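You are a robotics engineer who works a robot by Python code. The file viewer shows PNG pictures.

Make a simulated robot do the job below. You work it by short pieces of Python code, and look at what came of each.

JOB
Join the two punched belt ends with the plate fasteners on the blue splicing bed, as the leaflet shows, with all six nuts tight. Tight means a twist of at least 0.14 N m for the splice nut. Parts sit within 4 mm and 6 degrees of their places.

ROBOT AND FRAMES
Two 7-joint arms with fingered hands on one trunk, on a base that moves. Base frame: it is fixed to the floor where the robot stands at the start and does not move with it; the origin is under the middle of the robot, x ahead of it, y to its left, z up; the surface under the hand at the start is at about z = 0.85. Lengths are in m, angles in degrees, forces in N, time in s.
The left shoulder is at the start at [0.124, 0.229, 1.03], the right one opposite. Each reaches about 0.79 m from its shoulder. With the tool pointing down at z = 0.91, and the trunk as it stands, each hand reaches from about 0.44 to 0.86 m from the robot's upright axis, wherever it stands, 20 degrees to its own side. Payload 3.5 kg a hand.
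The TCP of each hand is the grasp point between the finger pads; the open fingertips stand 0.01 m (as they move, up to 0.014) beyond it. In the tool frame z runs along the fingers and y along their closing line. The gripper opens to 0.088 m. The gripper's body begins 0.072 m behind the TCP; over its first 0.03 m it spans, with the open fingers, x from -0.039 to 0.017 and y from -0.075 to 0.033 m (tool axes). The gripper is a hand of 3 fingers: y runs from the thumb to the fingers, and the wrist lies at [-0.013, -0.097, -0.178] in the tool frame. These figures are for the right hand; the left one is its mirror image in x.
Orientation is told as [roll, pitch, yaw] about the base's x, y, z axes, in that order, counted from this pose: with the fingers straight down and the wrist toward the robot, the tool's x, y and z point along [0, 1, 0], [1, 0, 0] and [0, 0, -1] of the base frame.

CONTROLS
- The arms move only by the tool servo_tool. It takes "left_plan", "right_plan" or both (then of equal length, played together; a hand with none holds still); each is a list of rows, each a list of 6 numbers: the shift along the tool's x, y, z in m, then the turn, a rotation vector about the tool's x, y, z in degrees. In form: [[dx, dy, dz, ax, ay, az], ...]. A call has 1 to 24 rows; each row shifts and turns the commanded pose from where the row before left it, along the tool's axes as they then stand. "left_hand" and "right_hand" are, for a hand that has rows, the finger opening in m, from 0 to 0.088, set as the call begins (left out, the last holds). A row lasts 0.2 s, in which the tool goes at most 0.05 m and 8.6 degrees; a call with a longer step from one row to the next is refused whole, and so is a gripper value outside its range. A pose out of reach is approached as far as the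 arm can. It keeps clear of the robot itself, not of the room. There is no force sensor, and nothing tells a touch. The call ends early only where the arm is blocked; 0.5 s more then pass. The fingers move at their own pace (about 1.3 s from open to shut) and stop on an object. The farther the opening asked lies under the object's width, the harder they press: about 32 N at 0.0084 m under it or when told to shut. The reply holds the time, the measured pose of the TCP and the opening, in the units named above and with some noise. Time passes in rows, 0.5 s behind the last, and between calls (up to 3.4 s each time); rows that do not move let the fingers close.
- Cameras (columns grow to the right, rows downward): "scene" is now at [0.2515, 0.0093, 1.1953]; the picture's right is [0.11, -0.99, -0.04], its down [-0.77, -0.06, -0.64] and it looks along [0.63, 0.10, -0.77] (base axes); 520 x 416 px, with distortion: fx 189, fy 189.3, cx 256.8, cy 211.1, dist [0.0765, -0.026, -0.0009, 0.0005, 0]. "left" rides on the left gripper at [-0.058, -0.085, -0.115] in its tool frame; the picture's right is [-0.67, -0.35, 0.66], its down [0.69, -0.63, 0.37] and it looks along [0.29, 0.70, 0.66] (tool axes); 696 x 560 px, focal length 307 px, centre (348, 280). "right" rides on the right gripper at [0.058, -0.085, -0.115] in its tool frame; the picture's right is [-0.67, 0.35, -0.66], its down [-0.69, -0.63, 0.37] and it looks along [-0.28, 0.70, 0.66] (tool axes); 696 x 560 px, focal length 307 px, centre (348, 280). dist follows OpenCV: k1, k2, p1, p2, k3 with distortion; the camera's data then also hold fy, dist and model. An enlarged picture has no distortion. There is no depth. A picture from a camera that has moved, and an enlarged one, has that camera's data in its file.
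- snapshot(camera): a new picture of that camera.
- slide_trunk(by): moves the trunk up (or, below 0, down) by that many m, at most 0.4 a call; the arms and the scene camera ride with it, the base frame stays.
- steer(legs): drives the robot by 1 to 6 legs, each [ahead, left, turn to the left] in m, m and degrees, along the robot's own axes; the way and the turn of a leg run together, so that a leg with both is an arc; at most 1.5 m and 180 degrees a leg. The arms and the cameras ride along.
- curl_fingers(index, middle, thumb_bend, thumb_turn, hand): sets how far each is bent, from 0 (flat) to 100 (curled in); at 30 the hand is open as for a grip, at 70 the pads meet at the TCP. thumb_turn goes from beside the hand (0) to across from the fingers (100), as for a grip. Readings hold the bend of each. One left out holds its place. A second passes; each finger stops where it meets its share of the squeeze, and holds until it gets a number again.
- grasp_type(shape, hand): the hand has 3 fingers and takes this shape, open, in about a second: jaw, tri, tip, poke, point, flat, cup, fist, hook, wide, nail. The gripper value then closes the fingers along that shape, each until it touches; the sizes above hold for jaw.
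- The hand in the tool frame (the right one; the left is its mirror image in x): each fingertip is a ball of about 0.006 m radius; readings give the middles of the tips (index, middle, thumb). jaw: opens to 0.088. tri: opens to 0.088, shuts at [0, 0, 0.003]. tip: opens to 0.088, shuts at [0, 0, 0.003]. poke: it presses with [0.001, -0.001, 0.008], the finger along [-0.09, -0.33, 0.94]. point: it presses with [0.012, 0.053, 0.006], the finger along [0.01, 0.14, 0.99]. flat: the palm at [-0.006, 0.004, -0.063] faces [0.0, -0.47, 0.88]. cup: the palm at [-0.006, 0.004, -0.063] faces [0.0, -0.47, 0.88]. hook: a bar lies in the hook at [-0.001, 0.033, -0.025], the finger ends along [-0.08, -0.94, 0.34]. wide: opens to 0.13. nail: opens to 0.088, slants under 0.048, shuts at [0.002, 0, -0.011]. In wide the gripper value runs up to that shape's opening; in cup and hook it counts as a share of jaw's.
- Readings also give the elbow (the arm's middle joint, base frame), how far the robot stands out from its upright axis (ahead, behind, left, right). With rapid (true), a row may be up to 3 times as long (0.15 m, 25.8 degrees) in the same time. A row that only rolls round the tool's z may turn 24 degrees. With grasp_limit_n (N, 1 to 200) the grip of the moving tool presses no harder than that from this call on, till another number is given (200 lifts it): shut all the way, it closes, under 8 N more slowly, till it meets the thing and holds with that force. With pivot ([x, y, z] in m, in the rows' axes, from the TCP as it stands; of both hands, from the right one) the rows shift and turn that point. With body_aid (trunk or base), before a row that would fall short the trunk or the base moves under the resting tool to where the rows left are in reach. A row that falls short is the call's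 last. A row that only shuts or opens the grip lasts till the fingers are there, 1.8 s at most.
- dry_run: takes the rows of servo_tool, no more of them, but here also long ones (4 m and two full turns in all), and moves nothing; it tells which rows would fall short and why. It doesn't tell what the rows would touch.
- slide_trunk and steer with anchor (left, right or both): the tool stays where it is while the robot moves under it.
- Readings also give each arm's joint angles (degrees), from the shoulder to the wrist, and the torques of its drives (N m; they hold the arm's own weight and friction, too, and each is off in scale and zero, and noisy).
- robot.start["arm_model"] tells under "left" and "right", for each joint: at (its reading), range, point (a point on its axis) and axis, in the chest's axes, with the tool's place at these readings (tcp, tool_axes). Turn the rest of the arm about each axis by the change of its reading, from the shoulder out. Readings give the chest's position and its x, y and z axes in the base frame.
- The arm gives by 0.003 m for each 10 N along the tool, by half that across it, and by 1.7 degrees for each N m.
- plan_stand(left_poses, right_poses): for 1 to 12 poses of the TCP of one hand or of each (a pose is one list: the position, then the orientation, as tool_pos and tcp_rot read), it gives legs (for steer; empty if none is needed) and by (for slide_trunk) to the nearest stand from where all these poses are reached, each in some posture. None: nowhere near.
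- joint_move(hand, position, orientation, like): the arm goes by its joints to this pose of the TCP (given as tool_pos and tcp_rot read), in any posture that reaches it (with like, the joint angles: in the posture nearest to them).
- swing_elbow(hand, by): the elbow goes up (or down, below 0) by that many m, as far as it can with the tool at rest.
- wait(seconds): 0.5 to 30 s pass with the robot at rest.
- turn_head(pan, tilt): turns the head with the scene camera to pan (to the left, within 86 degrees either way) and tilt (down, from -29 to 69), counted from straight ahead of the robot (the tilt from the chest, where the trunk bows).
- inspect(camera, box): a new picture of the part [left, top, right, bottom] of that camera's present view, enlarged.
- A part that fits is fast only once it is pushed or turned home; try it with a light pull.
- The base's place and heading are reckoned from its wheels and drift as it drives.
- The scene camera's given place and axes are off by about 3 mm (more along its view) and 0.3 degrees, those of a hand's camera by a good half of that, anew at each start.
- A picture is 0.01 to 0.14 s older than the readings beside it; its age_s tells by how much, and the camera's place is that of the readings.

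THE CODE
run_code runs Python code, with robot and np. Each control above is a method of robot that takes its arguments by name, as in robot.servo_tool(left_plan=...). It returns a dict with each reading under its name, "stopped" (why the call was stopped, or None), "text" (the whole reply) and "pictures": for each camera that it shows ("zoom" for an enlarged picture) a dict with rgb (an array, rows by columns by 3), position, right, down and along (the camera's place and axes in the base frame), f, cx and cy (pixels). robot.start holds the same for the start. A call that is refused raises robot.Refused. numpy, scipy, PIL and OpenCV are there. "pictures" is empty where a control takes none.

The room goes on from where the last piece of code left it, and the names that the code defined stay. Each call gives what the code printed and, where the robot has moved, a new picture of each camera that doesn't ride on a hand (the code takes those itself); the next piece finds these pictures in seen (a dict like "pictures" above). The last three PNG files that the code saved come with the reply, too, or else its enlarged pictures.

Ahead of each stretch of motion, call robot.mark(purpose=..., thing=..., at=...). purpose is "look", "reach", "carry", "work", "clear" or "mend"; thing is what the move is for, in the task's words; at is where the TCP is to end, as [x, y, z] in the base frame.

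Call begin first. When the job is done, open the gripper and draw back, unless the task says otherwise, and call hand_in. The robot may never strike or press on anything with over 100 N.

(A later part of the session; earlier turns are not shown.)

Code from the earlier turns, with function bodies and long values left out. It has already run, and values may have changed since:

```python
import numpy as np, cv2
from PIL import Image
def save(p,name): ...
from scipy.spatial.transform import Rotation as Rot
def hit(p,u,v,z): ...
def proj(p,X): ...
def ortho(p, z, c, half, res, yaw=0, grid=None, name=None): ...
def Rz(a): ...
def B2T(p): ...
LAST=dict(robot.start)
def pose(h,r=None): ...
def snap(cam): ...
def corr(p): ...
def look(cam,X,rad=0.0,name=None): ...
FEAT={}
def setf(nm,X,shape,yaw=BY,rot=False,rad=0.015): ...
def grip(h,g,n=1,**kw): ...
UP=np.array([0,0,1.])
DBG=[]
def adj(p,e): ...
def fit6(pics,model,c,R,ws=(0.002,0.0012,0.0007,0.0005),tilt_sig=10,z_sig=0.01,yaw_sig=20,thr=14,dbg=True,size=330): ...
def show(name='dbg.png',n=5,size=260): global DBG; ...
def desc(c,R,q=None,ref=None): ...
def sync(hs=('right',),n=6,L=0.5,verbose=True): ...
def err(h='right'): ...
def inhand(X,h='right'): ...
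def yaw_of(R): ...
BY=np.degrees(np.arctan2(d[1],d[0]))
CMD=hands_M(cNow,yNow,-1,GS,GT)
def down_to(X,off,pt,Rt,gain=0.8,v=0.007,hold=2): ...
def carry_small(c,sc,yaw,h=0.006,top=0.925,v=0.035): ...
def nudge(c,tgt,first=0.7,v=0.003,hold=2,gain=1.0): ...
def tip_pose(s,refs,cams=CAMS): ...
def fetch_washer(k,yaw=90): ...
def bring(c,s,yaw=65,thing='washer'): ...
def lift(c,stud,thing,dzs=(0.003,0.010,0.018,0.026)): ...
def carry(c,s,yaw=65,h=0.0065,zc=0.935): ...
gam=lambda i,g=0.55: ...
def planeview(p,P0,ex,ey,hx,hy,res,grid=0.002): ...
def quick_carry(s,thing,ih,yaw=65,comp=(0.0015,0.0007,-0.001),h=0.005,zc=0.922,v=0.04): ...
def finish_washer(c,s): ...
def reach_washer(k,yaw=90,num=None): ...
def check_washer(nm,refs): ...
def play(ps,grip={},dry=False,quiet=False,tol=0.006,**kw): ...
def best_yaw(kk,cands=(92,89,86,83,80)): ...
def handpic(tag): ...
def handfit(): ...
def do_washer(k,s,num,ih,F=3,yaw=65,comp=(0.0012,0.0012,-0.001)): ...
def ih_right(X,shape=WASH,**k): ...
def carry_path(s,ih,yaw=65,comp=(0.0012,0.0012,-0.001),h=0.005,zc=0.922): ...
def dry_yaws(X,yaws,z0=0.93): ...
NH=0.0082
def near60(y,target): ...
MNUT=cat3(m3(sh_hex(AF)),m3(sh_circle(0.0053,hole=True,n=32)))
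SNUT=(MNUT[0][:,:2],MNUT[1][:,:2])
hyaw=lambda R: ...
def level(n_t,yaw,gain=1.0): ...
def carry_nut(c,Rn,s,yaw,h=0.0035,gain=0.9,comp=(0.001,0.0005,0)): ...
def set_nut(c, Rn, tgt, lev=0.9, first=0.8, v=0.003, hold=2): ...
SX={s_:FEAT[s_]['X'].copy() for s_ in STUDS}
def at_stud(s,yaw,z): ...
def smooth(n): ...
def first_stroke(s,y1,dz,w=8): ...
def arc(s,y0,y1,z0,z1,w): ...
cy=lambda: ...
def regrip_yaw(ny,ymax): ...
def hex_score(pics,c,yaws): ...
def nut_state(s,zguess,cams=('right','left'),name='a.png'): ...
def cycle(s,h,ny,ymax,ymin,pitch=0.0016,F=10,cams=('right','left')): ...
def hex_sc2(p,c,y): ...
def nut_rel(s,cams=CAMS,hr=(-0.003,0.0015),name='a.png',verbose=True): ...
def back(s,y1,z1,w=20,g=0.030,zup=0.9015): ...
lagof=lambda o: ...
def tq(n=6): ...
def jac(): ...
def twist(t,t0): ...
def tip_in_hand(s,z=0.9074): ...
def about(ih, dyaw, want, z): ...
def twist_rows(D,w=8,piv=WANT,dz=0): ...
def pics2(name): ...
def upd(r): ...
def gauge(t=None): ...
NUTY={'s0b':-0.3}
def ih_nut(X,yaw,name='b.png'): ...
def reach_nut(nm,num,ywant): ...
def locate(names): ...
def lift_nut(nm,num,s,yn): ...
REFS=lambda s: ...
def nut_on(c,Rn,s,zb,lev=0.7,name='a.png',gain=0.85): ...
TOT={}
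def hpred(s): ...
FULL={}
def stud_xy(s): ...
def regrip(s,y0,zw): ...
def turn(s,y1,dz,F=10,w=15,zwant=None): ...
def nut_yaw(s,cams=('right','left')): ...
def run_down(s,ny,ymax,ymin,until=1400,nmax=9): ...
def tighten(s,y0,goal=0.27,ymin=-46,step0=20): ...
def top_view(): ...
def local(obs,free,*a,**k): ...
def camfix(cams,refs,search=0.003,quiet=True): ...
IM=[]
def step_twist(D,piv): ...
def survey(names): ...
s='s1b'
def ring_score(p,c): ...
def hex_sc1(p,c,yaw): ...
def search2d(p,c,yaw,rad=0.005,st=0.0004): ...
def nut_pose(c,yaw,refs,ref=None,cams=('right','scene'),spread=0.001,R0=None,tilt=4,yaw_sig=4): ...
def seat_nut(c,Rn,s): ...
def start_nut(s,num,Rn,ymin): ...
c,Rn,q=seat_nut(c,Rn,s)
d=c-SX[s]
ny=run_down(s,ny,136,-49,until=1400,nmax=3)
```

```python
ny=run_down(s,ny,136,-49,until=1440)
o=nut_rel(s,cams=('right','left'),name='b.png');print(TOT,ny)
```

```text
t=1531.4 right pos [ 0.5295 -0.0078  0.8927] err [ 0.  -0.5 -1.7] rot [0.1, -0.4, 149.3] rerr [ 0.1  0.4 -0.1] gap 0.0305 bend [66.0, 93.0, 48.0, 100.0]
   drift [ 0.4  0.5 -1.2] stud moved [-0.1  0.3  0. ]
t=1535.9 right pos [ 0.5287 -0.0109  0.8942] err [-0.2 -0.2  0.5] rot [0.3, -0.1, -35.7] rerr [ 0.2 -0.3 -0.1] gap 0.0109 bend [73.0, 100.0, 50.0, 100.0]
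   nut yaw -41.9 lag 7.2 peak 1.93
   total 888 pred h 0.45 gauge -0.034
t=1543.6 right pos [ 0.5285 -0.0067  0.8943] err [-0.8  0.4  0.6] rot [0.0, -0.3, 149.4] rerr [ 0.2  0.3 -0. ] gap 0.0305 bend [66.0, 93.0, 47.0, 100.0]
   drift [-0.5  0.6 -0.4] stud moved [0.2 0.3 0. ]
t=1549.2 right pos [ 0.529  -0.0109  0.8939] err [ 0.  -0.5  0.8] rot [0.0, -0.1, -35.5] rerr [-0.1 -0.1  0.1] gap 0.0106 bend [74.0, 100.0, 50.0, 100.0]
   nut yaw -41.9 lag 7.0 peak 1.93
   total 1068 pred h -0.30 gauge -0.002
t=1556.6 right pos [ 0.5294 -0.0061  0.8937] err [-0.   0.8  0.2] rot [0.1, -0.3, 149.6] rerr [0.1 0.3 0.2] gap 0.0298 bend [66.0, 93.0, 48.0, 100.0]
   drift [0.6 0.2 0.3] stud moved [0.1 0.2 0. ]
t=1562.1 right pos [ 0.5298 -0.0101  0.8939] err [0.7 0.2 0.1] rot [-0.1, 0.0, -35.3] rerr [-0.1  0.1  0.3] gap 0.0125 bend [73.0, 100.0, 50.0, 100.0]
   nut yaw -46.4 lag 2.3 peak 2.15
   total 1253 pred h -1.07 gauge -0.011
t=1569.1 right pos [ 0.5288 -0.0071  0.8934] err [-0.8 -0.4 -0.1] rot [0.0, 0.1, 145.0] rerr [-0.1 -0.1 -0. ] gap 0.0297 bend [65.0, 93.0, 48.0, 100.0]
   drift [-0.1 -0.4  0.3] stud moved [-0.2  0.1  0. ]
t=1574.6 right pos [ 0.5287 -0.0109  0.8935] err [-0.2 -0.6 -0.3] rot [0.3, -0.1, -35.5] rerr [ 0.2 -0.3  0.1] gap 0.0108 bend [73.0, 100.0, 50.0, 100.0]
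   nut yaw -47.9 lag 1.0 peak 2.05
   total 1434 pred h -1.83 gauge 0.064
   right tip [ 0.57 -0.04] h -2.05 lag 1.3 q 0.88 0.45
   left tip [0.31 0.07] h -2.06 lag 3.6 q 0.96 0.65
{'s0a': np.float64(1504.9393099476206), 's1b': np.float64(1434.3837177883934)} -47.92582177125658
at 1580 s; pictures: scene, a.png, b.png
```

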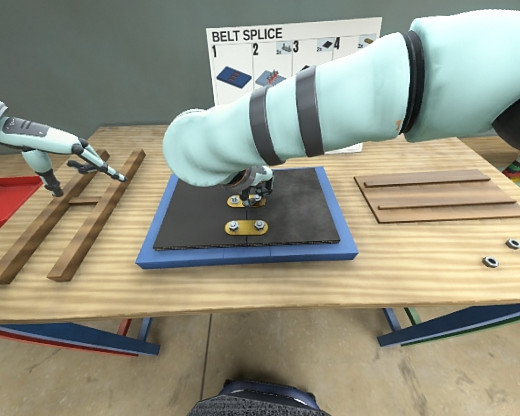

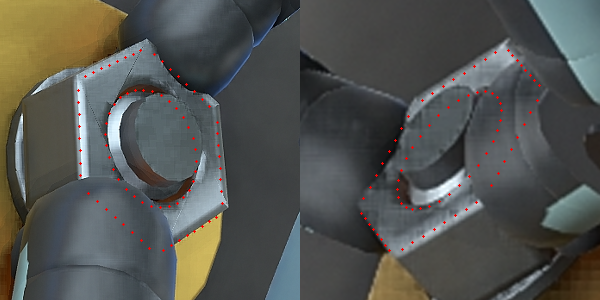

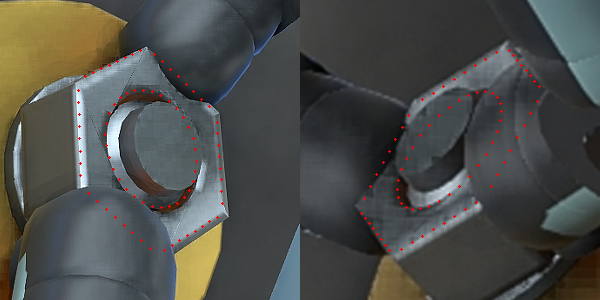

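```python
ZT=0.8941
def square_up(s,y0,xw=0.0019):
    regrip(s,y0,ZT);t0=tq(2);ih,ny=tip_in_hand(s)
    p,R=CMD['right'];e=ZT-pose('right')[0][2];z=p[2]+(0.7*e if abs(e)>0.0005 else 0);ex=ih[0]-xw
    p2=np.r_[p[:2],z]+R@np.r_[0.6*ex if abs(ex)>0.0007 else 0,0,0]
    play({'right':[(p2,R)]*4},{'right':0.0},grasp_limit_n=200);print('g0 %.3f shut %.3f'%(gauge(t0),gauge()),LAST['right_fingertips'][::2]);return ny
def lag_now(s):
    p=look('right',SX[s],0.022);IM.append(ortho(p,0.9047,SX[s][:2],0.018,0.00016,hyaw(CMD['right'][1]),None))
    pr,R=pose('right');hy=hyaw(R);c0=np.r_[(pr+R@np.array([0.002,-0.001,0]))[:2],0.905];g=np.arange(-0.003,0.00301,0.0005);ys=hy+np.arange(-12,48,2.0)
    ppm=p['f']/((c0-p['position'])@p['along'])*1e-3;p['_blur']=cv2.GaussianBlur(p['rgb'].astype(np.float32),(0,0),max(0.7,0.14*ppm))
    S=np.array([hex_score([p],c0+[a,b,0],ys) for a in g[::2] for b in g[::2]]);i,j=np.unravel_index(S.argmax(),S.shape);return ys[j]-hy
def step_twist(D,piv=(0.002,-0.001),dz=0):
    play({'right':twist_rows(D,w=7,piv=np.array(piv),dz=dz)},quiet=True);p,R=pose('right');g=gauge();lg=lag_now(s)
    print('  yaw %.1f gauge %.3f lag %.0f gap %.4f z %.4f'%(cy(),g,lg,LAST['right_finger_gap'],p[2]),LAST['right_fingertips'][::2],LAST['right_joint torques'][4:],'err',(R.T@err('right')*1e3).round(1));return g,lg
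def tighten(s,y0,goal=0.28,ymin=-46,first=20):
    global IM
    IM=[];ny=square_up(s,y0);g,lg=gauge(),0;gm=0
    while cy()>ymin+5:
        D=min(first if (g<0.06 and lg<8) else 10,cy()-ymin);g,lg=step_twist(D);gm=max(gm,g)
        if g>=goal or LAST['right_finger_gap']<0.0055 or lg>24 or (gm>0.15 and g<gm-0.09):break
    while len(IM)%5:IM.append(IM[0]*0)
    Image.fromarray(np.vstack([np.hstack(IM[i:i+5]) for i in range(0,len(IM),5)])).save('b.png');return gm
robot.mark(purpose='work',thing='nut 3',at=at_stud(s,0,ZT)[0].tolist())
gm=tighten(s,72)
```

```text
t=1583.2 right pos [ 0.5292 -0.0084  0.8951] err [-1.6 -0.6  1. ] rot [0.0, 0.1, 85.5] rerr [-0.1  0.   0.1] gap 0.0307 bend [65.0, 93.0, 47.0, 100.0]
   drift [-0.7  0.8 -0.4] stud moved [-0.2  0.2  0. ]
tq [16.785  3.595  7.615  1.005  0.06   0.265  0.01 ] sd [0.055 0.105 0.055 0.045 0.    0.005 0.   ]
  stud in hand [  1.83   0.31 -12.3 ] q 0.77 nut yaw 74.6 lag 2.6
t=1589.7 right pos [ 0.5294 -0.0084  0.8948] err [-0.8 -1.4  1.8] rot [0.0, 0.1, 85.4] rerr [-0.1  0.  -0.1] gap 0.0093 bend [73.0, 99.0, 50.0, 100.0]
g0 -0.009 shut -0.013 [[0.0017, 0.0111, -0.0102], [0.0018, -0.0141, -0.011]]
  yaw 52.0 gauge 0.017 lag 2 gap 0.0091 z 0.8948 [[0.003, 0.0106, -0.0096], [0.0018, -0.0141, -0.011]] [-0.11, 0.02, 0.01] err [ 0.1 -1.3 -1.8]
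  yaw 32.0 gauge 0.012 lag 2 gap 0.0090 z 0.8943 [[0.0033, 0.0114, -0.0094], [0.0018, -0.0141, -0.011]] [0.42, 0.15, 0.02] err [-0.7 -0.1 -1.3]
  yaw 12.0 gauge 0.051 lag 6 gap 0.0090 z 0.8942 [[0.0033, 0.0114, -0.0094], [0.001, -0.0144, -0.0108]] [0.44, 0.14, 0.02] err [-0.5  0.6 -1.2]
  yaw -8.0 gauge 0.173 lag 12 gap 0.0087 z 0.8943 [[0.0033, 0.0114, -0.0094], [-0.0011, -0.0149, -0.0113]] [0.42, -0.22, 0.05] err [ 0.4  1.2 -1.3]
  yaw -18.0 gauge 0.211 lag 10 gap 0.0087 z 0.8945 [[0.0033, 0.0114, -0.0094], [0.0004, -0.0142, -0.01]] [0.83, 0.25, 0.07] err [-0.   2.2 -1.5]
  yaw -28.0 gauge 0.248 lag 6 gap 0.0085 z 0.8934 [[0.0033, 0.0114, -0.0094], [0.0008, -0.014, -0.011]] [0.95, 0.37, 0.08] err [-1.1  1.3 -0.3]
  yaw -38.0 gauge 0.235 lag 10 gap 0.0085 z 0.8935 [[0.0033, 0.0114, -0.0094], [0.0008, -0.014, -0.011]] [0.67, 0.28, 0.1] err [-0.7  1.8 -0.4]
  yaw -46.0 gauge 0.281 lag 12 gap 0.0087 z 0.8936 [[0.003, 0.0121, -0.0091], [0.0008, -0.014, -0.011]] [1.14, 0.22, 0.05] err [-0.2  2.  -0.5]
at 1602 s; pictures: scene, b.png
```

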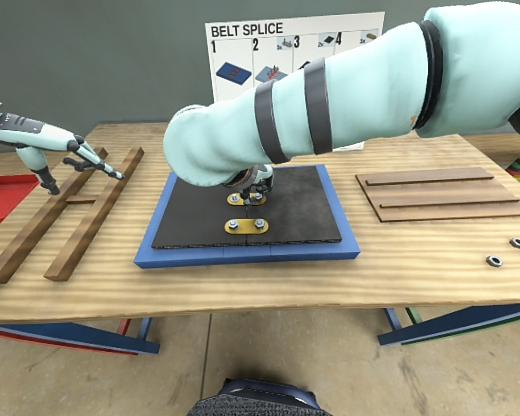

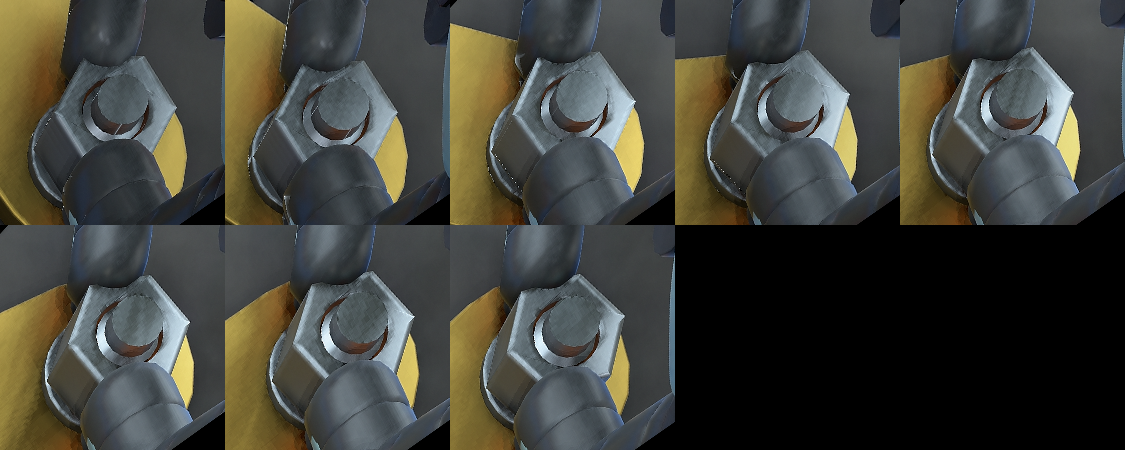

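```python
TOT[s]+=108
gm=tighten(s,27,goal=0.36,ymin=-40,first=10)
```

```text
t=1607.2 right pos [ 0.5305 -0.0096  0.8939] err [-0.2 -0.5 -0.2] rot [-0.2, 0.0, 40.1] rerr [-0.2 -0.1 -0.3] gap 0.0307 bend [66.0, 93.0, 47.0, 100.0]
   drift [ 0.3 -0.3 -0.1] stud moved None
tq [15.945  3.425  7.69  -0.025 -0.29   0.1    0.005] sd [0.035 0.065 0.02  0.005 0.    0.01  0.005]
  stud in hand [  1.17  -0.21 -13.5 ] q 0.90 nut yaw 30.6 lag 3.9
t=1613.6 right pos [ 0.531  -0.0091  0.896 ] err [-0.2  0.7  2. ] rot [0.0, 0.1, 40.3] rerr [-0.1  0.1 -0.1] gap 0.0093 bend [73.0, 98.0, 50.0, 100.0]
g0 -0.034 shut 0.000 [[0.0037, 0.0114, -0.0101], [0.0005, -0.0143, -0.0107]]
  yaw 17.0 gauge 0.135 lag 14 gap 0.0082 z 0.8952 [[0.0027, 0.0106, -0.0095], [-0.0004, -0.0138, -0.0109]] [-0.95, -0.94, 0.03] err [ 1.7 -0.2 -1.2]
  yaw 7.0 gauge 0.225 lag 24 gap 0.0082 z 0.8953 [[0.0027, 0.0106, -0.0095], [-0.0024, -0.0146, -0.0107]] [0.17, -0.85, 0.03] err [ 2.4 -0.4 -1.3]
sync right true-my [0.37 0.5  0.43] [-0.   -0.03  0.  ] reading-true [ 5.91  3.68 -2.78] [-0.29  0.48  0.31] rms 0.38
Traceback (most recent call last):
  File "code235", line 3, in <module>
    gm=tighten(s,27,goal=0.36,ymin=-40,first=10)
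  File "code234", line 20, in tighten
    D=min(first if (g<0.06 and lg<8) else 10,cy()-ymin);g,lg=step_twist(D);gm=max(gm,g)
                                                             ~~~~~~~~~~^^^
  File "code234", line 14, in step_twist
    play({'right':twist_rows(D,w=7,piv=np.array(piv),dz=dz)},quiet=True);p,R=pose('right');g=gauge();lg=lag_now(s)
    ~~~~^^^^^^^^^^^^^^^^^^^^^^^^^^^^^^^^^^^^^^^^^^^^^^^^^^^^^^^^^^^^^^^^
  File "code143", line 14, in play
    sync((h,),4);raise RuntimeError('fell short')
                 ^^^^^^^^^^^^^^^^^^^^^^^^^^^^^^^^
RuntimeError: fell short
at 1618 s; pictures: scene, 5486_zoom.png, 5490_zoom.png, 5493_zoom.png
```

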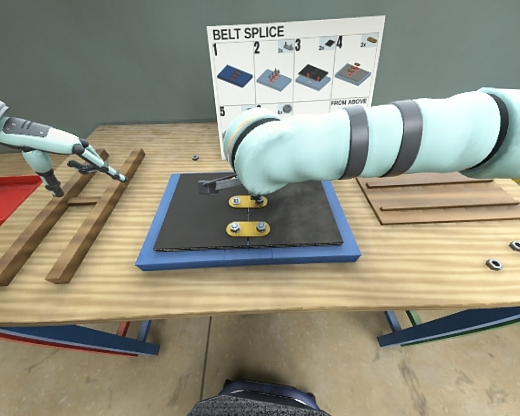

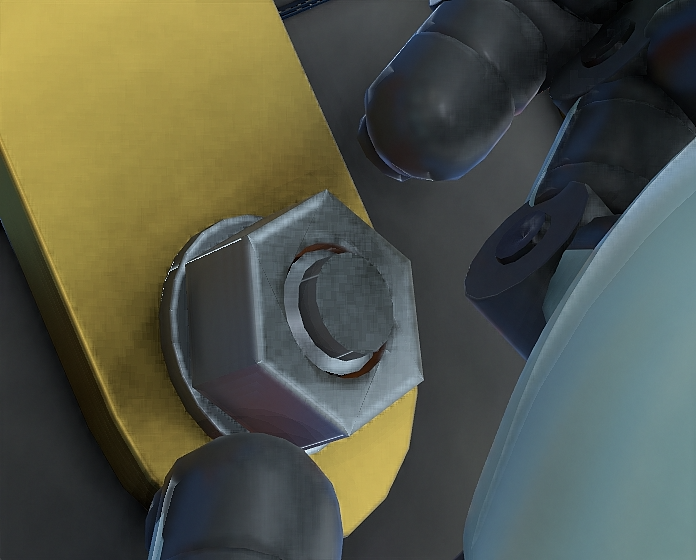

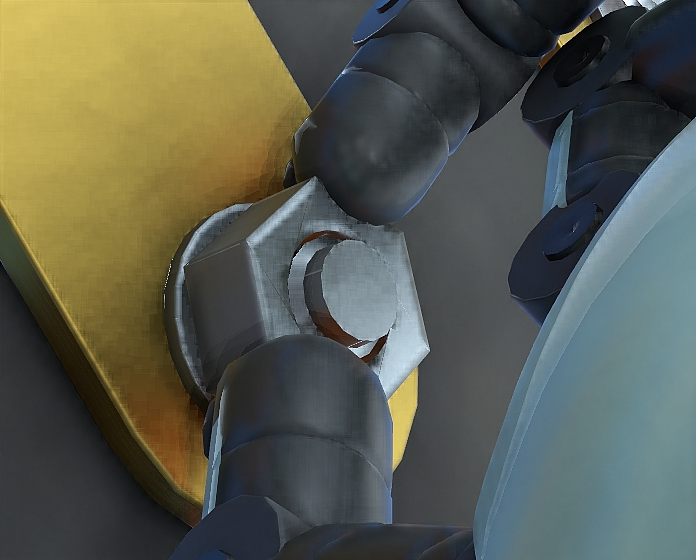

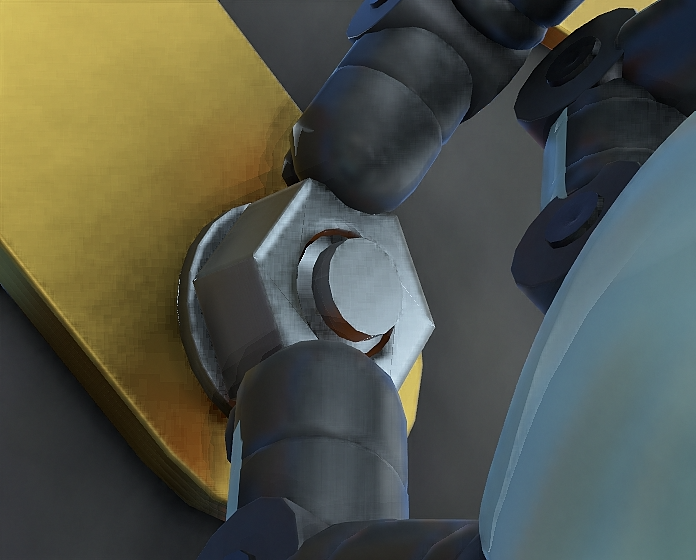

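```python
print(LAST['right_fingertips'],LAST['right_finger_gap'],LAST['right_joint torques'],LAST['chest position'],LAST['robot x, y, heading'],'gauge %.3f'%gauge())
t=tq(1);print(err('right'),LAST['right_fingertips'],LAST['chest position'],LAST['robot x, y, heading'],LAST['trunk travel left (down, up)'],'gauge %.3f'%gauge())
pics2('a.png')
```

```text
[[0.0036, 0.0039, -0.0131], [-0.0078, -0.0022, -0.0505], [0.009, 0.0072, -0.0249]] 0.0022 [13.69, 5.11, 4.4, 4.89, 3.08, -0.64, -0.47] [0.0812, -0.0982, 1.0094] [0.0019, -0.1131, 5.4] gauge 0.100
tq [12.26  3.78  3.88  6.41  4.07 -0.42 -0.45] sd [0. 0. 0. 0. 0. 0. 0.]
[0.005  0.0034 0.0005] [[0.0029, 0.0052, -0.0103], [-0.0078, -0.0022, -0.0505], [0.0058, 0.0091, -0.0217]] [0.0797, -0.0995, 1.0097] [0.0017, -0.1132, 5.4] [-0.1, 0.354] gauge 0.259
at 1620 s; pictures: scene, a.png
```

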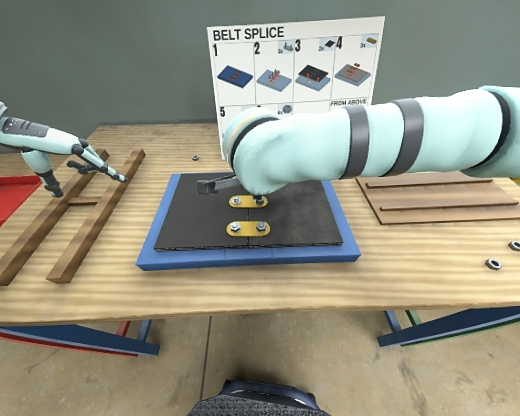

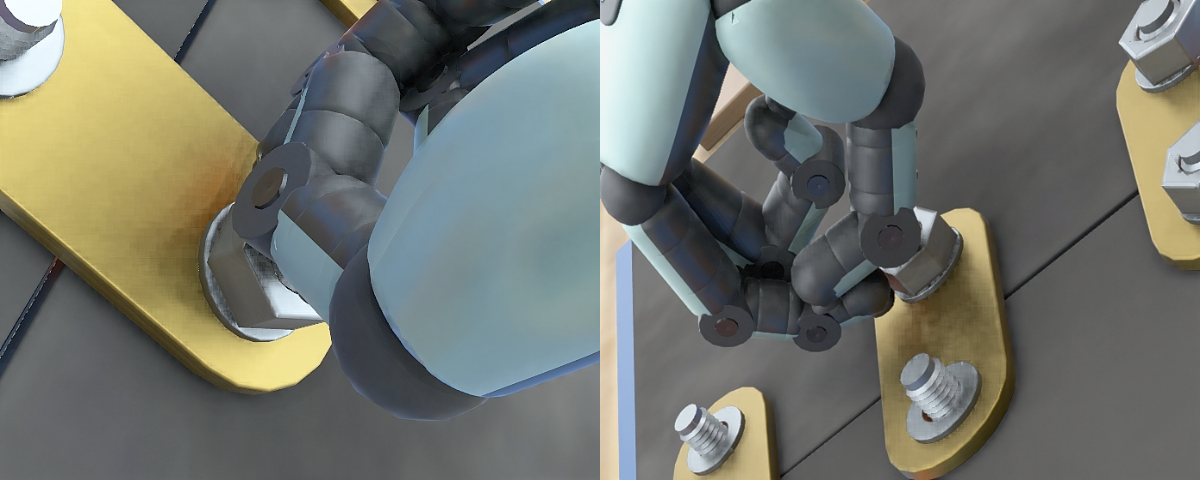

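```python
p,R=CMD['right'];q_=p+R[:,1]*0.005+0.018*UP
robot.mark(purpose='mend',thing='nut 3',at=q_.tolist())
play({'right':[(p+R[:,1]*0.005+0.003*UP,R),(p+R[:,1]*0.005+0.011*UP,R),(q_,R)]},tol=0.02,grasp_limit_n=5)
grip('right',0.030);print(LAST['right_fingertips'])
o=nut_rel(s,cams=('right','left'),hr=(-0.004,-0.001));print([near60(x[3]-BY,20) for x in o]);pics2('b.png')
```

```text
t=1621.3 right pos [ 0.5348 -0.0099  0.9114] err [-1.  -0.6 -1.1] rot [-0.1, 0.1, 10.4] rerr [-0.1  0.1  0. ] gap 0.0000 bend [76.0, 100.0, 100.0, 100.0]
t=1622.2 right pos [ 0.5347 -0.0089  0.9134] err [-1.1  0.4  0.9] rot [-0.1, 0.0, 10.4] rerr [-0.1  0.   0. ] gap 0.0299 bend [66.0, 93.0, 49.0, 100.0]
[[0.0005, 0.021, -0.0113], [-0.0064, -0.0034, -0.0398], [0.0017, -0.0204, -0.0117]]
   right tip [ 0.63 -1.25] h -2.37 lag 34.3 q 0.69 0.42
   left tip [ 0.71 -1.44] h -2.41 lag 32.8 q 0.81 0.76
[np.float64(31.31141783256223), np.float64(29.795927946441797)]
at 1625 s; pictures: scene, a.png, b.png
```

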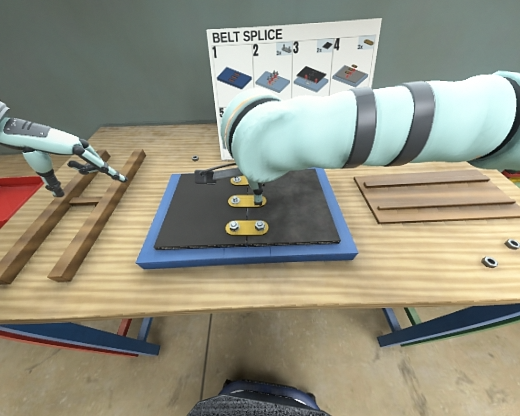

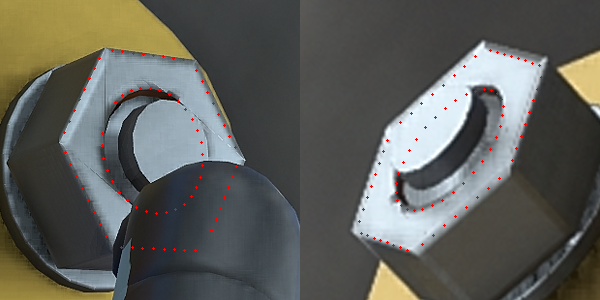

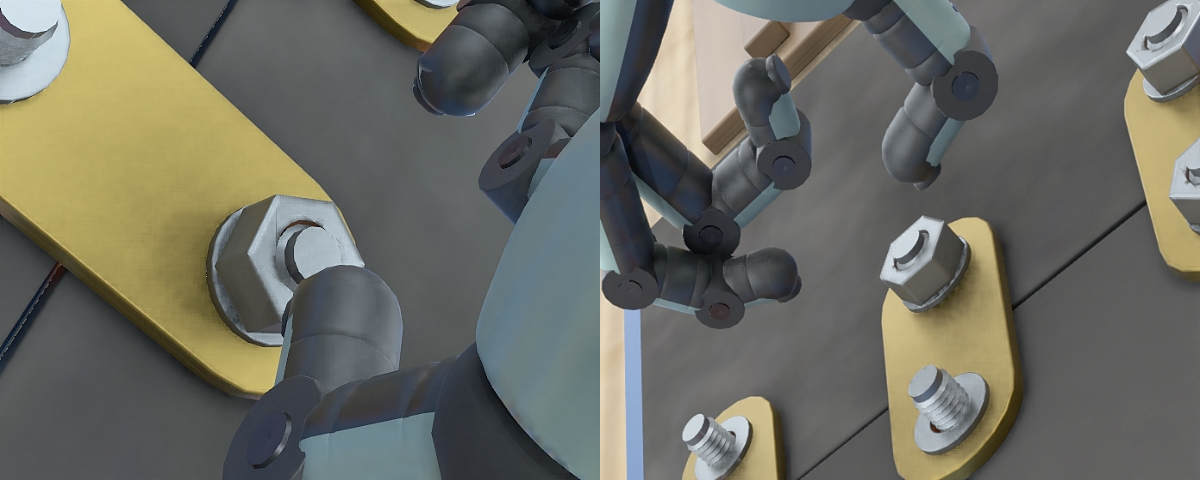

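```python
NUTY['s1b']=30.5;FEAT['s1b']['gone']=True
sync(('right',),6)
ih,yn=reach_nut('n3',4,45)
save(snap('right'),'b.png')
```

```text
sync right true-my [-0.45 -0.76 -0.47] [0.02 0.01 0.  ] reading-true [-0.66  1.13  1.39] [-0.12  0.    0.  ] rms 0.52
DRY 14 every row is in reach
right fingertips at the last pose, as now bent (base frame): [[0.502, -0.415, 0.856], [0.495, -0.439, 0.885], [0.479, -0.449, 0.856]]
t=1631.3 right pos [ 0.4921 -0.4309  0.8625] err [1.  1.9 1. ] rot [0.0, 0.1, 55.5] rerr [-0.1  0.1 -0. ] gap 0.0303 bend [66.0, 93.0, 49.0, 100.0]
elbow [0.1813, -0.6112, 1.1182] [79.0, 119.0, -70.1, 119.7, 145.1, -50.2, -30.7]
right cam: nut in hand [ 2.23 -3.99  4.38] yaw-hand -0.1 {'r0': 0.66}
t=1634.1 right pos [ 0.4908 -0.4339  0.8447] err [1.1 0.7 1.4] rot [-0.1, 0.0, 55.5] rerr [-0.1 -0.1 -0. ] gap 0.0303 bend [67.0, 93.0, 49.0, 100.0]
right cam: nut in hand [  2.76  -0.05 -13.43] yaw-hand 0.4 {'r0': 0.54}
[[0.0005, 0.021, -0.0113], [-0.0064, -0.0034, -0.0398], [0.0008, -0.0217, -0.011]]
at 1635 s; pictures: scene, a.png, b.png
```

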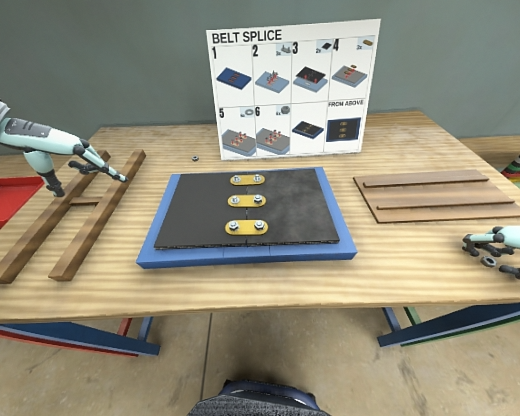

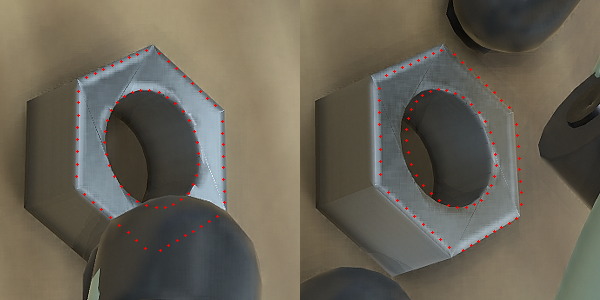

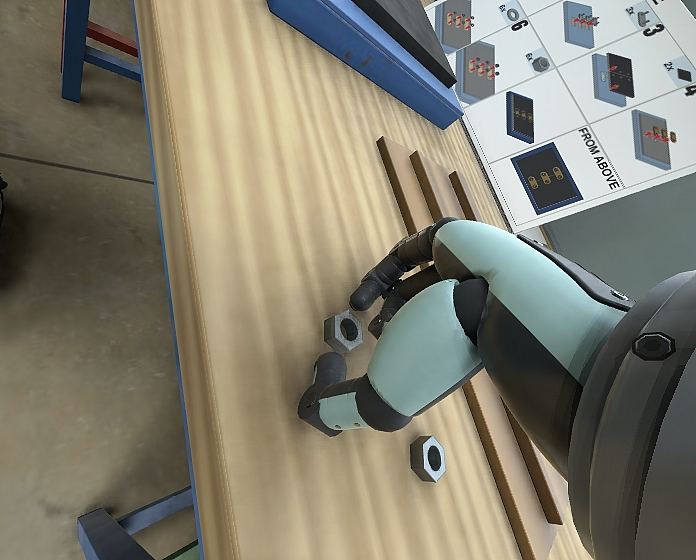

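```python
def register(nm,cam,px,E=None):
    p=corr(snap(cam));X=hit(p,*px,0.858);pz=look(cam,X,0.02)
    if E is not None:pz=adj(pz,E)
    ys=np.arange(0,60,3.0);g=np.arange(-0.004,0.00401,0.0008);S=np.array([hex_score([pz],X+[a,b,0],ys) for a in g for b in g]);i,j=np.unravel_index(S.argmax(),S.shape)
    X=search2d(pz,X+[g[i//len(g)],g[i%len(g)],0],ys[j],rad=0.0016)
    c,R,q=fit6([pz],MNUT,X,Rz(ys[j]),ws=(0.0007,0.0005),tilt_sig=0.05,yaw_sig=3,z_sig=0.00001,size=300)
    setf(nm,c,SNUT,yaw_of(R),[0],0.015);print(nm,c,B2T(c).round(4),'yaw',round(yaw_of(R)-BY,1),q)
DBG.clear();register('n4','right',(433,458),np.array([0.0006,0.0008,0,0,0,0]));show('c.png',size=300);FEAT['n4']['gone']=True
survey(['s1a','s1b','s0a','s0b'])
s='s1a';c,Rn,q=lift_nut('n3',4,s,yn)
assert sum(q.values())>0.9 and Rn[2,2]>0.985
c,Rn=carry_nut(c,Rn,s,125,h=0.003,gain=0.8,comp=(0.0025,0.0015,0.001))
c,Rn,q=nut_pose(c,0,REFS(s),ref=SX[s],R0=Rn,tilt=6,spread=0.0018);show('b.png',n=3,size=400)
print(LAST['right_elbow'],LAST['right_joint angles'])
```

```text
n4 [ 0.536  -0.4897  0.858 ] [-0.107  -0.4948] yaw 34.1 {'r0': 0.89}
refs [('s1a', 's'), ('s2a', 's'), ('s2b', 's'), ('n3', 's'), ('s1a', 'l'), ('s2a', 'l'), ('s2b', 'l')] [('s1a', 'scene', 0.51), ('s2b', 'scene', 0.43), ('s1a', 'left', 0.28)] {'l': [-0.7, 0.7, 0.4], 's': [-0.8, 0.0, 0.3]}
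s1a c [0.5207 0.0405 0.9077] uvz mm [0.12 0.43 0.24] roll/pitch/yaw [ -0.     0.   -13.43] {'s0': 1.0, 'l1': 1.0}
s1b c [ 0.5299 -0.0087  0.9077] uvz mm [-0.09 -1.54  0.15] roll/pitch/yaw [ -0.    -0.   -13.43] {'s0': 0.83, 'l1': 0.71}
    nut h -2.35 (-2.20) yaw 30.7 was 30.5 {'s0': 0.54, 'l1': 0.72}
s0a c [0.4517 0.0235 0.908 ] uvz mm [-0.41  0.74  0.26] roll/pitch/yaw [  0.     0.   -13.43] {'s0': 0.9, 'l1': 0.58}
    nut h -2.50 (-2.40) yaw 38.5 was 36.4 {'s0': 0.84, 'l1': 0.78}
s0b c [ 0.4621 -0.0259  0.9079] uvz mm [-0.56  0.2   0.05] roll/pitch/yaw [ -0.     0.   -13.43] {'s0': 0.88, 'l1': 0.77}
    nut h -2.17 (-2.40) yaw 11.0 was 7.2 {'s0': 0.85, 'l1': 0.6}
t=1649.1 right pos [ 0.4901 -0.4339  0.8468] err [0.4 0.7 3.5] rot [0.0, 0.0, 55.5] rerr [ 0.  0. -0.] gap 0.0145 bend [73.0, 93.0, 50.0, 100.0]
[[0.0021, 0.0111, -0.01], [-0.0064, -0.0034, -0.0398], [0.0021, -0.015, -0.0108]]
t=1650.9 right pos [ 0.4898 -0.4344  0.9071] err [ 0.1  0.2 -0.2] rot [0.0, 0.1, 55.5] rerr [-0.1  0.1 -0. ] gap 0.0128 bend [73.0, 99.0, 50.0, 100.0]
[[0.003, 0.0107, -0.0097], [-0.0075, -0.0022, -0.0466], [0.0021, -0.015, -0.0108]]
c [ 0.4923 -0.4314  0.9161] uvz mm [ 5.51  1.19 -4.23] roll/pitch/yaw [ 2.24 -3.75 46.64] {'r0': 0.55}
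  miss 0.00 normal uv deg [-0.9 -4.3] in hand [-0.3  3.9 -9. ] nut yaw - hand 4.6
Traceback (most recent call last):
  File "code239", line 12, in <module>
    assert sum(q.values())>0.9 and Rn[2,2]>0.985
           ^^^^^^^^^^^^^^^^^^^^^^^^^^^^^^^^^^^^^
AssertionError
at 1651 s; pictures: scene, c.png, a.png
```

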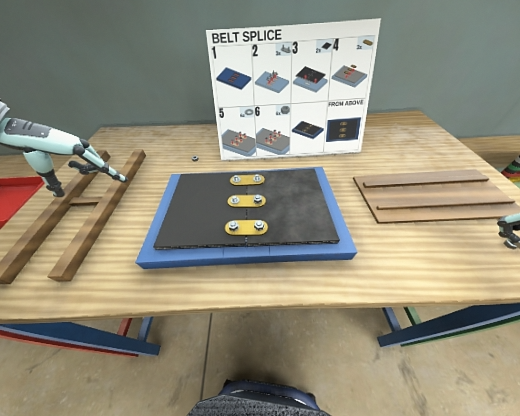

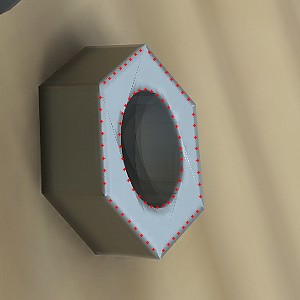

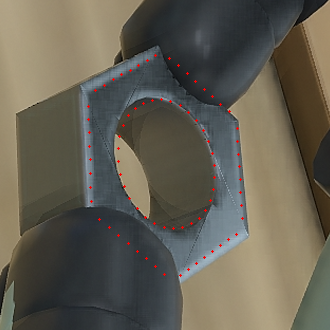

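```python
def nominal_nut():
    p,R=pose('right');return p+R@np.array([0.0022,-0.0008,-0.0126]),Rot.from_rotvec(np.radians(1.5)*R[:,0]).as_matrix()@Rz(hyaw(R)+1)
c,Rn=nominal_nut();print(np.degrees(pose('right')[1].T@Rn[:,2]))
c,Rn=carry_nut(c,Rn,s,125,h=0.003,gain=0.8,comp=(0.0025,0.0015,0.001))
c,Rn,q=nut_pose(c,0,REFS(s),ref=SX[s],R0=Rn,tilt=6,spread=0.0018);show('b.png',n=3,size=400)
print(LAST['right_elbow'],LAST['right_joint angles'])
```

```text
[ -0.       1.3999 -57.2787]
DRY 18 every row is in reach
right fingertips at the last pose, as now bent (base frame): [[0.509, 0.046, 0.916], [0.526, 0.044, 0.953], [0.529, 0.03, 0.916]]
t=1658.7 right pos [0.519  0.0419 0.9046] err [ 0.2  0.5 -0.7] rot [-0.1, -0.9, 138.4] rerr [-0.1 -0.2 -0. ] gap 0.0129 bend [73.0, 100.0, 50.0, 100.0]
c [0.5201 0.0406 0.9179] uvz mm [-0.54  0.19 10.25] roll/pitch/yaw [ -0.91  -1.03 124.97] {'r0': 0.61, 's1': 0.75}
  miss 0.23 normal uv deg [-0.2 -1.4] in hand [  0.2  -1.5 -13.4] nut yaw - hand -0.0
[0.4504, -0.2579, 1.019] [108.5, 18.9, -56.0, 56.7, 152.0, -111.9, -32.6]
at 1659 s; pictures: scene, b.png
```

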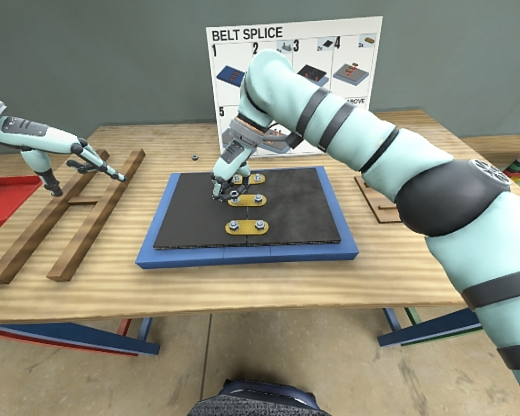

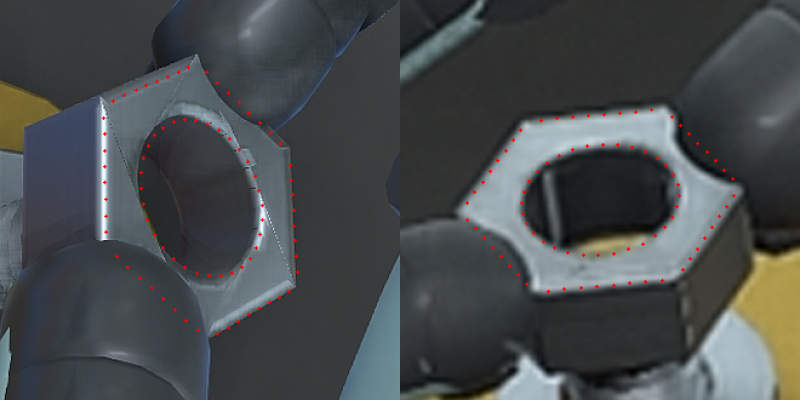

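```python
robot.mark(purpose='carry',thing='nut 4',at=[0.519,0.042,0.898])
c,Rn,q=seat_nut(c,Rn,s);print(pose('right')[0],cy())
```

```text
t=1660.0 right pos [0.518  0.0404 0.9037] err [-1.4 -0.6  1.5] rot [0.7, -0.2, 138.4] rerr [-0.2 -0.1 -0. ] gap 0.0121 bend [73.0, 100.0, 50.0, 100.0]
c [0.5209 0.0411 0.9154] uvz mm [0.41 0.51 7.68] roll/pitch/yaw [ -1.35  -2.95 127.81] {'r0': 0.33, 's1': 0.8}
  miss 0.62 normal uv deg [ 0.7 -3.2] in hand [ -2.3  -1.7 -11.7] nut yaw - hand 2.8
[[0.0029, 0.0113, -0.01], [-0.0069, -0.0021, -0.0481], [0.0015, -0.0144, -0.0115]]
bottom [ 0.3   0.96 -0.51]
t=1663.5 right pos [0.5183 0.0409 0.8997] err [-1.   0.7  1.6] rot [1.3, 0.5, 138.4] rerr [-0.2  0.2 -0. ] gap 0.0124 bend [73.0, 100.0, 50.0, 100.0]
c [0.5208 0.0406 0.9116] uvz mm [0.16 0.04 3.91] roll/pitch/yaw [ -2.78   1.11 125.74] {'r0': 0.57, 's1': 0.7}
  miss 0.00 normal uv deg [-2.9 -0.7] in hand [ -1.2  -2.2 -11.9] nut yaw - hand 0.8
[[0.0029, 0.0113, -0.01], [-0.0069, -0.0021, -0.0481], [0.0015, -0.0144, -0.0115]]
[0.5183 0.0409 0.8997] 124.99193913814588
at 1664 s; pictures: scene, a.png, b.png
```

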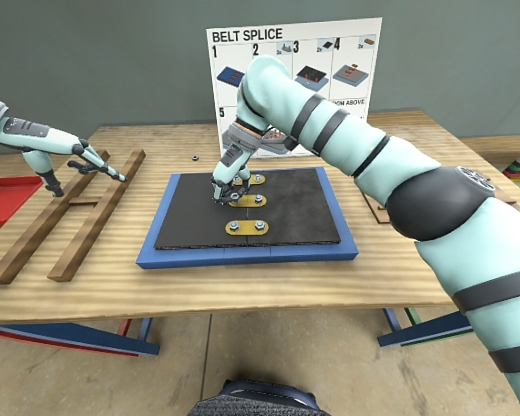

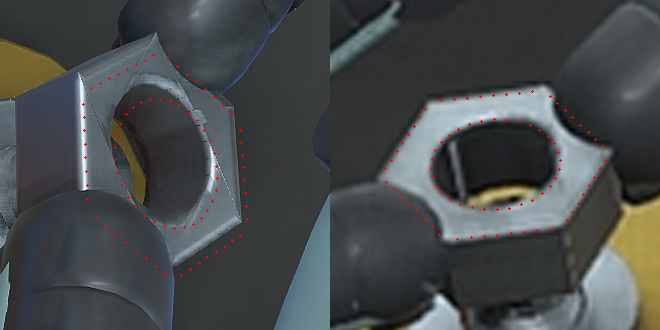

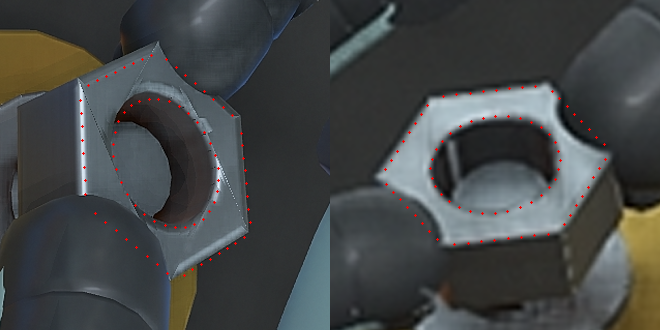

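```python
ny=start_nut(s,4,Rn,-48);print(TOT,pose('right')[0],LAST['right_fingertips'])
```

```text
start offset [1.5 0.3 0. ] [0.5 1.  0. ] 23
DRY 23 every row is in reach
right fingertips at the last pose, as now bent (base frame): [[0.531, 0.034, 0.91], [0.514, 0.033, 0.947], [0.509, 0.048, 0.91]]
t=1669.0 right pos [0.5199 0.0371 0.8982] err [ 0.1 -0.5  0.9] rot [0.2, 0.0, -34.4] rerr [ 0.2 -0.1  0.2] gap 0.0130 bend [73.0, 100.0, 50.0, 100.0]
gauge -0.038
   nut yaw -44.9 lag 2.9 peak 2.68
{'s0a': np.float64(1504.9393099476206), 's1b': np.float64(1542.3837177883934), 's1a': np.float64(171.41776090940243)} [0.5199 0.0371 0.8982] [[0.0013, 0.0118, -0.0104], [-0.0069, -0.0021, -0.0481], [0.0022, -0.0138, -0.0121]]
at 1671 s; pictures: scene, a.png
```

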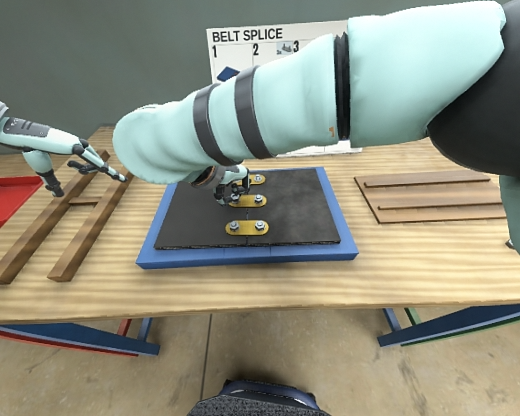

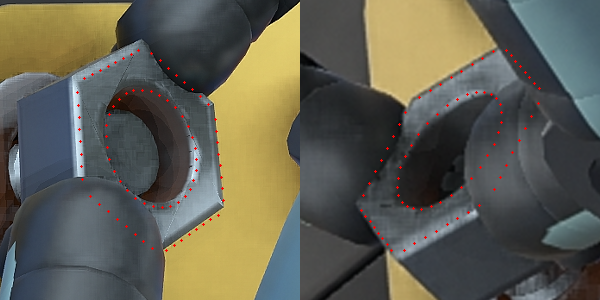

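```python
ny=run_down(s,ny,136,-49,until=600,nmax=2);o=nut_rel(s,('right','left','scene'),hr=(0,0.005));print(hpred(s))
```

```text
t=1676.8 right pos [0.5214 0.0407 0.8988] err [ 1.1 -0.4  2. ] rot [0.2, -0.3, 146.4] rerr [-0.   0.4 -0.1] gap 0.0307 bend [67.0, 93.0, 48.0, 100.0]
   drift [0.4 0.3 0.8] stud moved None
t=1681.3 right pos [0.5192 0.0379 0.8959] err [-0.6  0.3  0.5] rot [0.3, 0.0, -35.8] rerr [ 0.2 -0.2 -0.2] gap 0.0113 bend [73.0, 100.0, 50.0, 100.0]
   nut yaw -41.9 lag 7.3 peak 2.43
   total 348 pred h 2.70 gauge 0.013
t=1688.7 right pos [0.5201 0.0408 0.8979] err [-0.1 -0.3  1.8] rot [0.2, -0.3, 149.4] rerr [-0.   0.4 -0. ] gap 0.0298 bend [66.0, 93.0, 48.0, 100.0]
   drift [ 0.2 -0.1  0.1] stud moved None
t=1693.1 right pos [0.5198 0.0371 0.8939] err [ 0.  -0.5 -0.2] rot [0.0, 0.0, -35.8] rerr [ 0.   0.  -0.2] gap 0.0119 bend [73.0, 100.0, 50.0, 100.0]
   nut yaw -41.9 lag 7.3 peak 2.00
   total 528 pred h 1.95 gauge -0.017
   right tip [0.6  0.14] h 2.26 lag 10.3 q 0.83 0.55
   left tip [0.06 0.9 ] h 2.28 lag 6.1 q 0.69 0.70
   scene tip [0.1  0.32] h 1.62 lag 10.6 q 0.79 0.50
0.0019482593295441566
at 1700 s; pictures: scene, a.png
```

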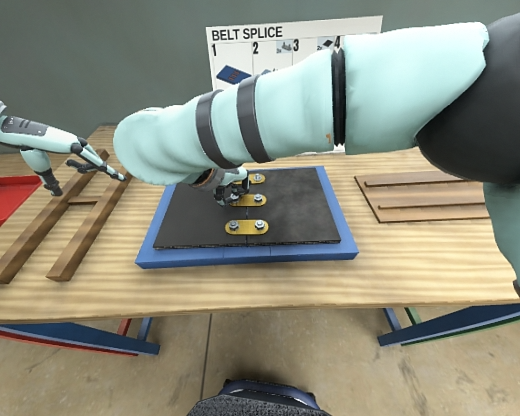

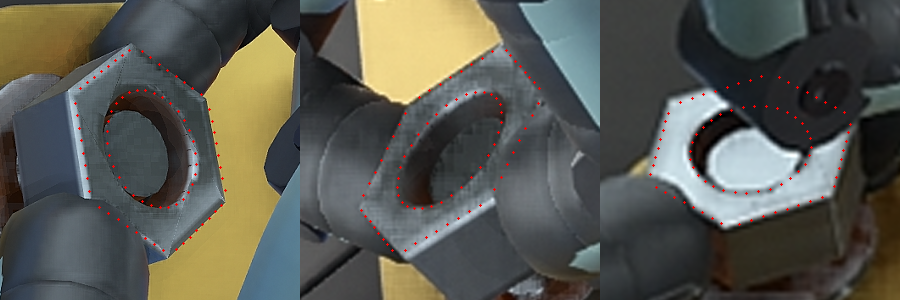

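```python
ny=run_down(s,ny,136,-49,until=900,nmax=2)
if -6<ny+49<15: ny=run_down(s,ny,80,-49,until=1400,nmax=4)
o=nut_rel(s,('right','left','scene'),hr=(-0.003,0.001));print(hpred(s),TOT[s],ny)
```

```text
t=1705.7 right pos [0.5203 0.0427 0.8941] err [ 0.1  1.6 -1.2] rot [0.3, -0.1, 149.5] rerr [-0.2  0.2  0.1] gap 0.0311 bend [66.0, 93.0, 48.0, 100.0]
   drift [-0.3  0.2 -0.6] stud moved [0.1 0.5 0. ]
t=1711.2 right pos [0.5196 0.0366 0.8937] err [-0.2 -1.3 -1.1] rot [-0.1, 0.1, -35.5] rerr [-0.   0.1  0.1] gap 0.0123 bend [73.0, 100.0, 50.0, 100.0]
   nut yaw -44.9 lag 4.0 peak 2.60
   total 711 pred h 1.19 gauge -0.027
t=1718.6 right pos [0.5211 0.0407 0.8958] err [ 0.8 -0.8  1.2] rot [0.0, -0.3, 146.6] rerr [0.2 0.3 0.1] gap 0.0307 bend [67.0, 93.0, 48.0, 100.0]
   drift [ 0.8  0.  -0.3] stud moved None
t=1723.1 right pos [0.5185 0.0379 0.8931] err [-1.3 -0.   0.4] rot [0.0, -0.1, -35.9] rerr [-0.1 -0.1 -0.3] gap 0.0126 bend [73.0, 100.0, 50.0, 100.0]
   nut yaw -40.4 lag 8.9 peak 1.84
   total 887 pred h 0.45 gauge -0.010
t=1729.8 right pos [0.5217 0.0415 0.895 ] err [0.1 1.  1.2] rot [-0.1, 0.1, 91.1] rerr [-0.1 -0.1  0.1] gap 0.0302 bend [66.0, 93.0, 49.0, 100.0]
   drift [-0.7  0.5  0. ] stud moved [-0.4  1.2  0. ]
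t=1735.2 right pos [0.5186 0.037  0.8927] err [-0.7 -1.6  0. ] rot [0.4, -0.1, -35.6] rerr [ 0.3 -0.3 -0. ] gap 0.0118 bend [73.0, 100.0, 50.0, 100.0]
   nut yaw -41.9 lag 7.1 peak 1.80
   total 1008 pred h -0.05 gauge 0.012
t=1741.9 right pos [0.5208 0.0404 0.8954] err [-0.4 -0.8  1.9] rot [0.1, 0.1, 89.5] rerr [-0.1  0.1 -0. ] gap 0.0294 bend [66.0, 93.0, 48.0, 100.0]
   drift [-0.2 -0.2 -0.1] stud moved [0.1 0.4 0. ]
t=1746.1 right pos [0.5202 0.0377 0.893 ] err [ 0.9 -1.2  0.9] rot [0.0, -0.2, -35.9] rerr [-0.1 -0.2 -0.3] gap 0.0120 bend [73.0, 100.0, 50.0, 100.0]
   nut yaw -37.4 lag 11.9 peak 2.07
   total 1124 pred h -0.53 gauge -0.030
t=1752.9 right pos [0.5209 0.0424 0.8948] err [-0.2  0.8  1.3] rot [0.3, 0.0, 93.6] rerr [-0.   0.3  0.2] gap 0.0305 bend [66.0, 93.0, 48.0, 100.0]
   drift [ 0.2  0.5 -0.7] stud moved [0.4 0.2 0. ]
t=1758.0 right pos [0.5208 0.0372 0.8929] err [ 1.3 -1.9  1. ] rot [0.3, -0.2, -35.4] rerr [ 0.1 -0.3  0.2] gap 0.0113 bend [73.0, 100.0, 50.0, 100.0]
   nut yaw -43.4 lag 5.4 peak 2.19
   total 1250 pred h -1.06 gauge -0.100
t=1764.8 right pos [0.5213 0.0412 0.8942] err [-0.1 -0.4  0.7] rot [-0.1, 0.1, 88.2] rerr [-0.1 -0.1  0.2] gap 0.0303 bend [66.0, 93.0, 49.0, 100.0]
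   drift [ 0.5 -0.   0.7] stud moved [ 0.2 -0.2  0. ]
t=1769.5 right pos [0.5195 0.0379 0.8946] err [-0.2 -1.1  0.4] rot [0.0, 0.0, -35.6] rerr [ 0.  0. -0.] gap 0.0119 bend [73.0, 100.0, 50.0, 100.0]
   nut yaw -46.4 lag 2.6 peak 2.06
   total 1373 pred h -1.57 gauge -0.048
   right tip [ 0.28 -0.38] h -1.97 lag 3.2 q 0.83 0.51
   left tip [-0.19 -0.1 ] h -1.64 lag 5.6 q 0.92 0.64
   scene tip [-0.12  0.22] h -2.04 lag 3.2 q 0.94 0.56
-0.0015704906704558427 1372.9177609094024 -46.42582177125658
at 1776 s; pictures: scene, a.png
```

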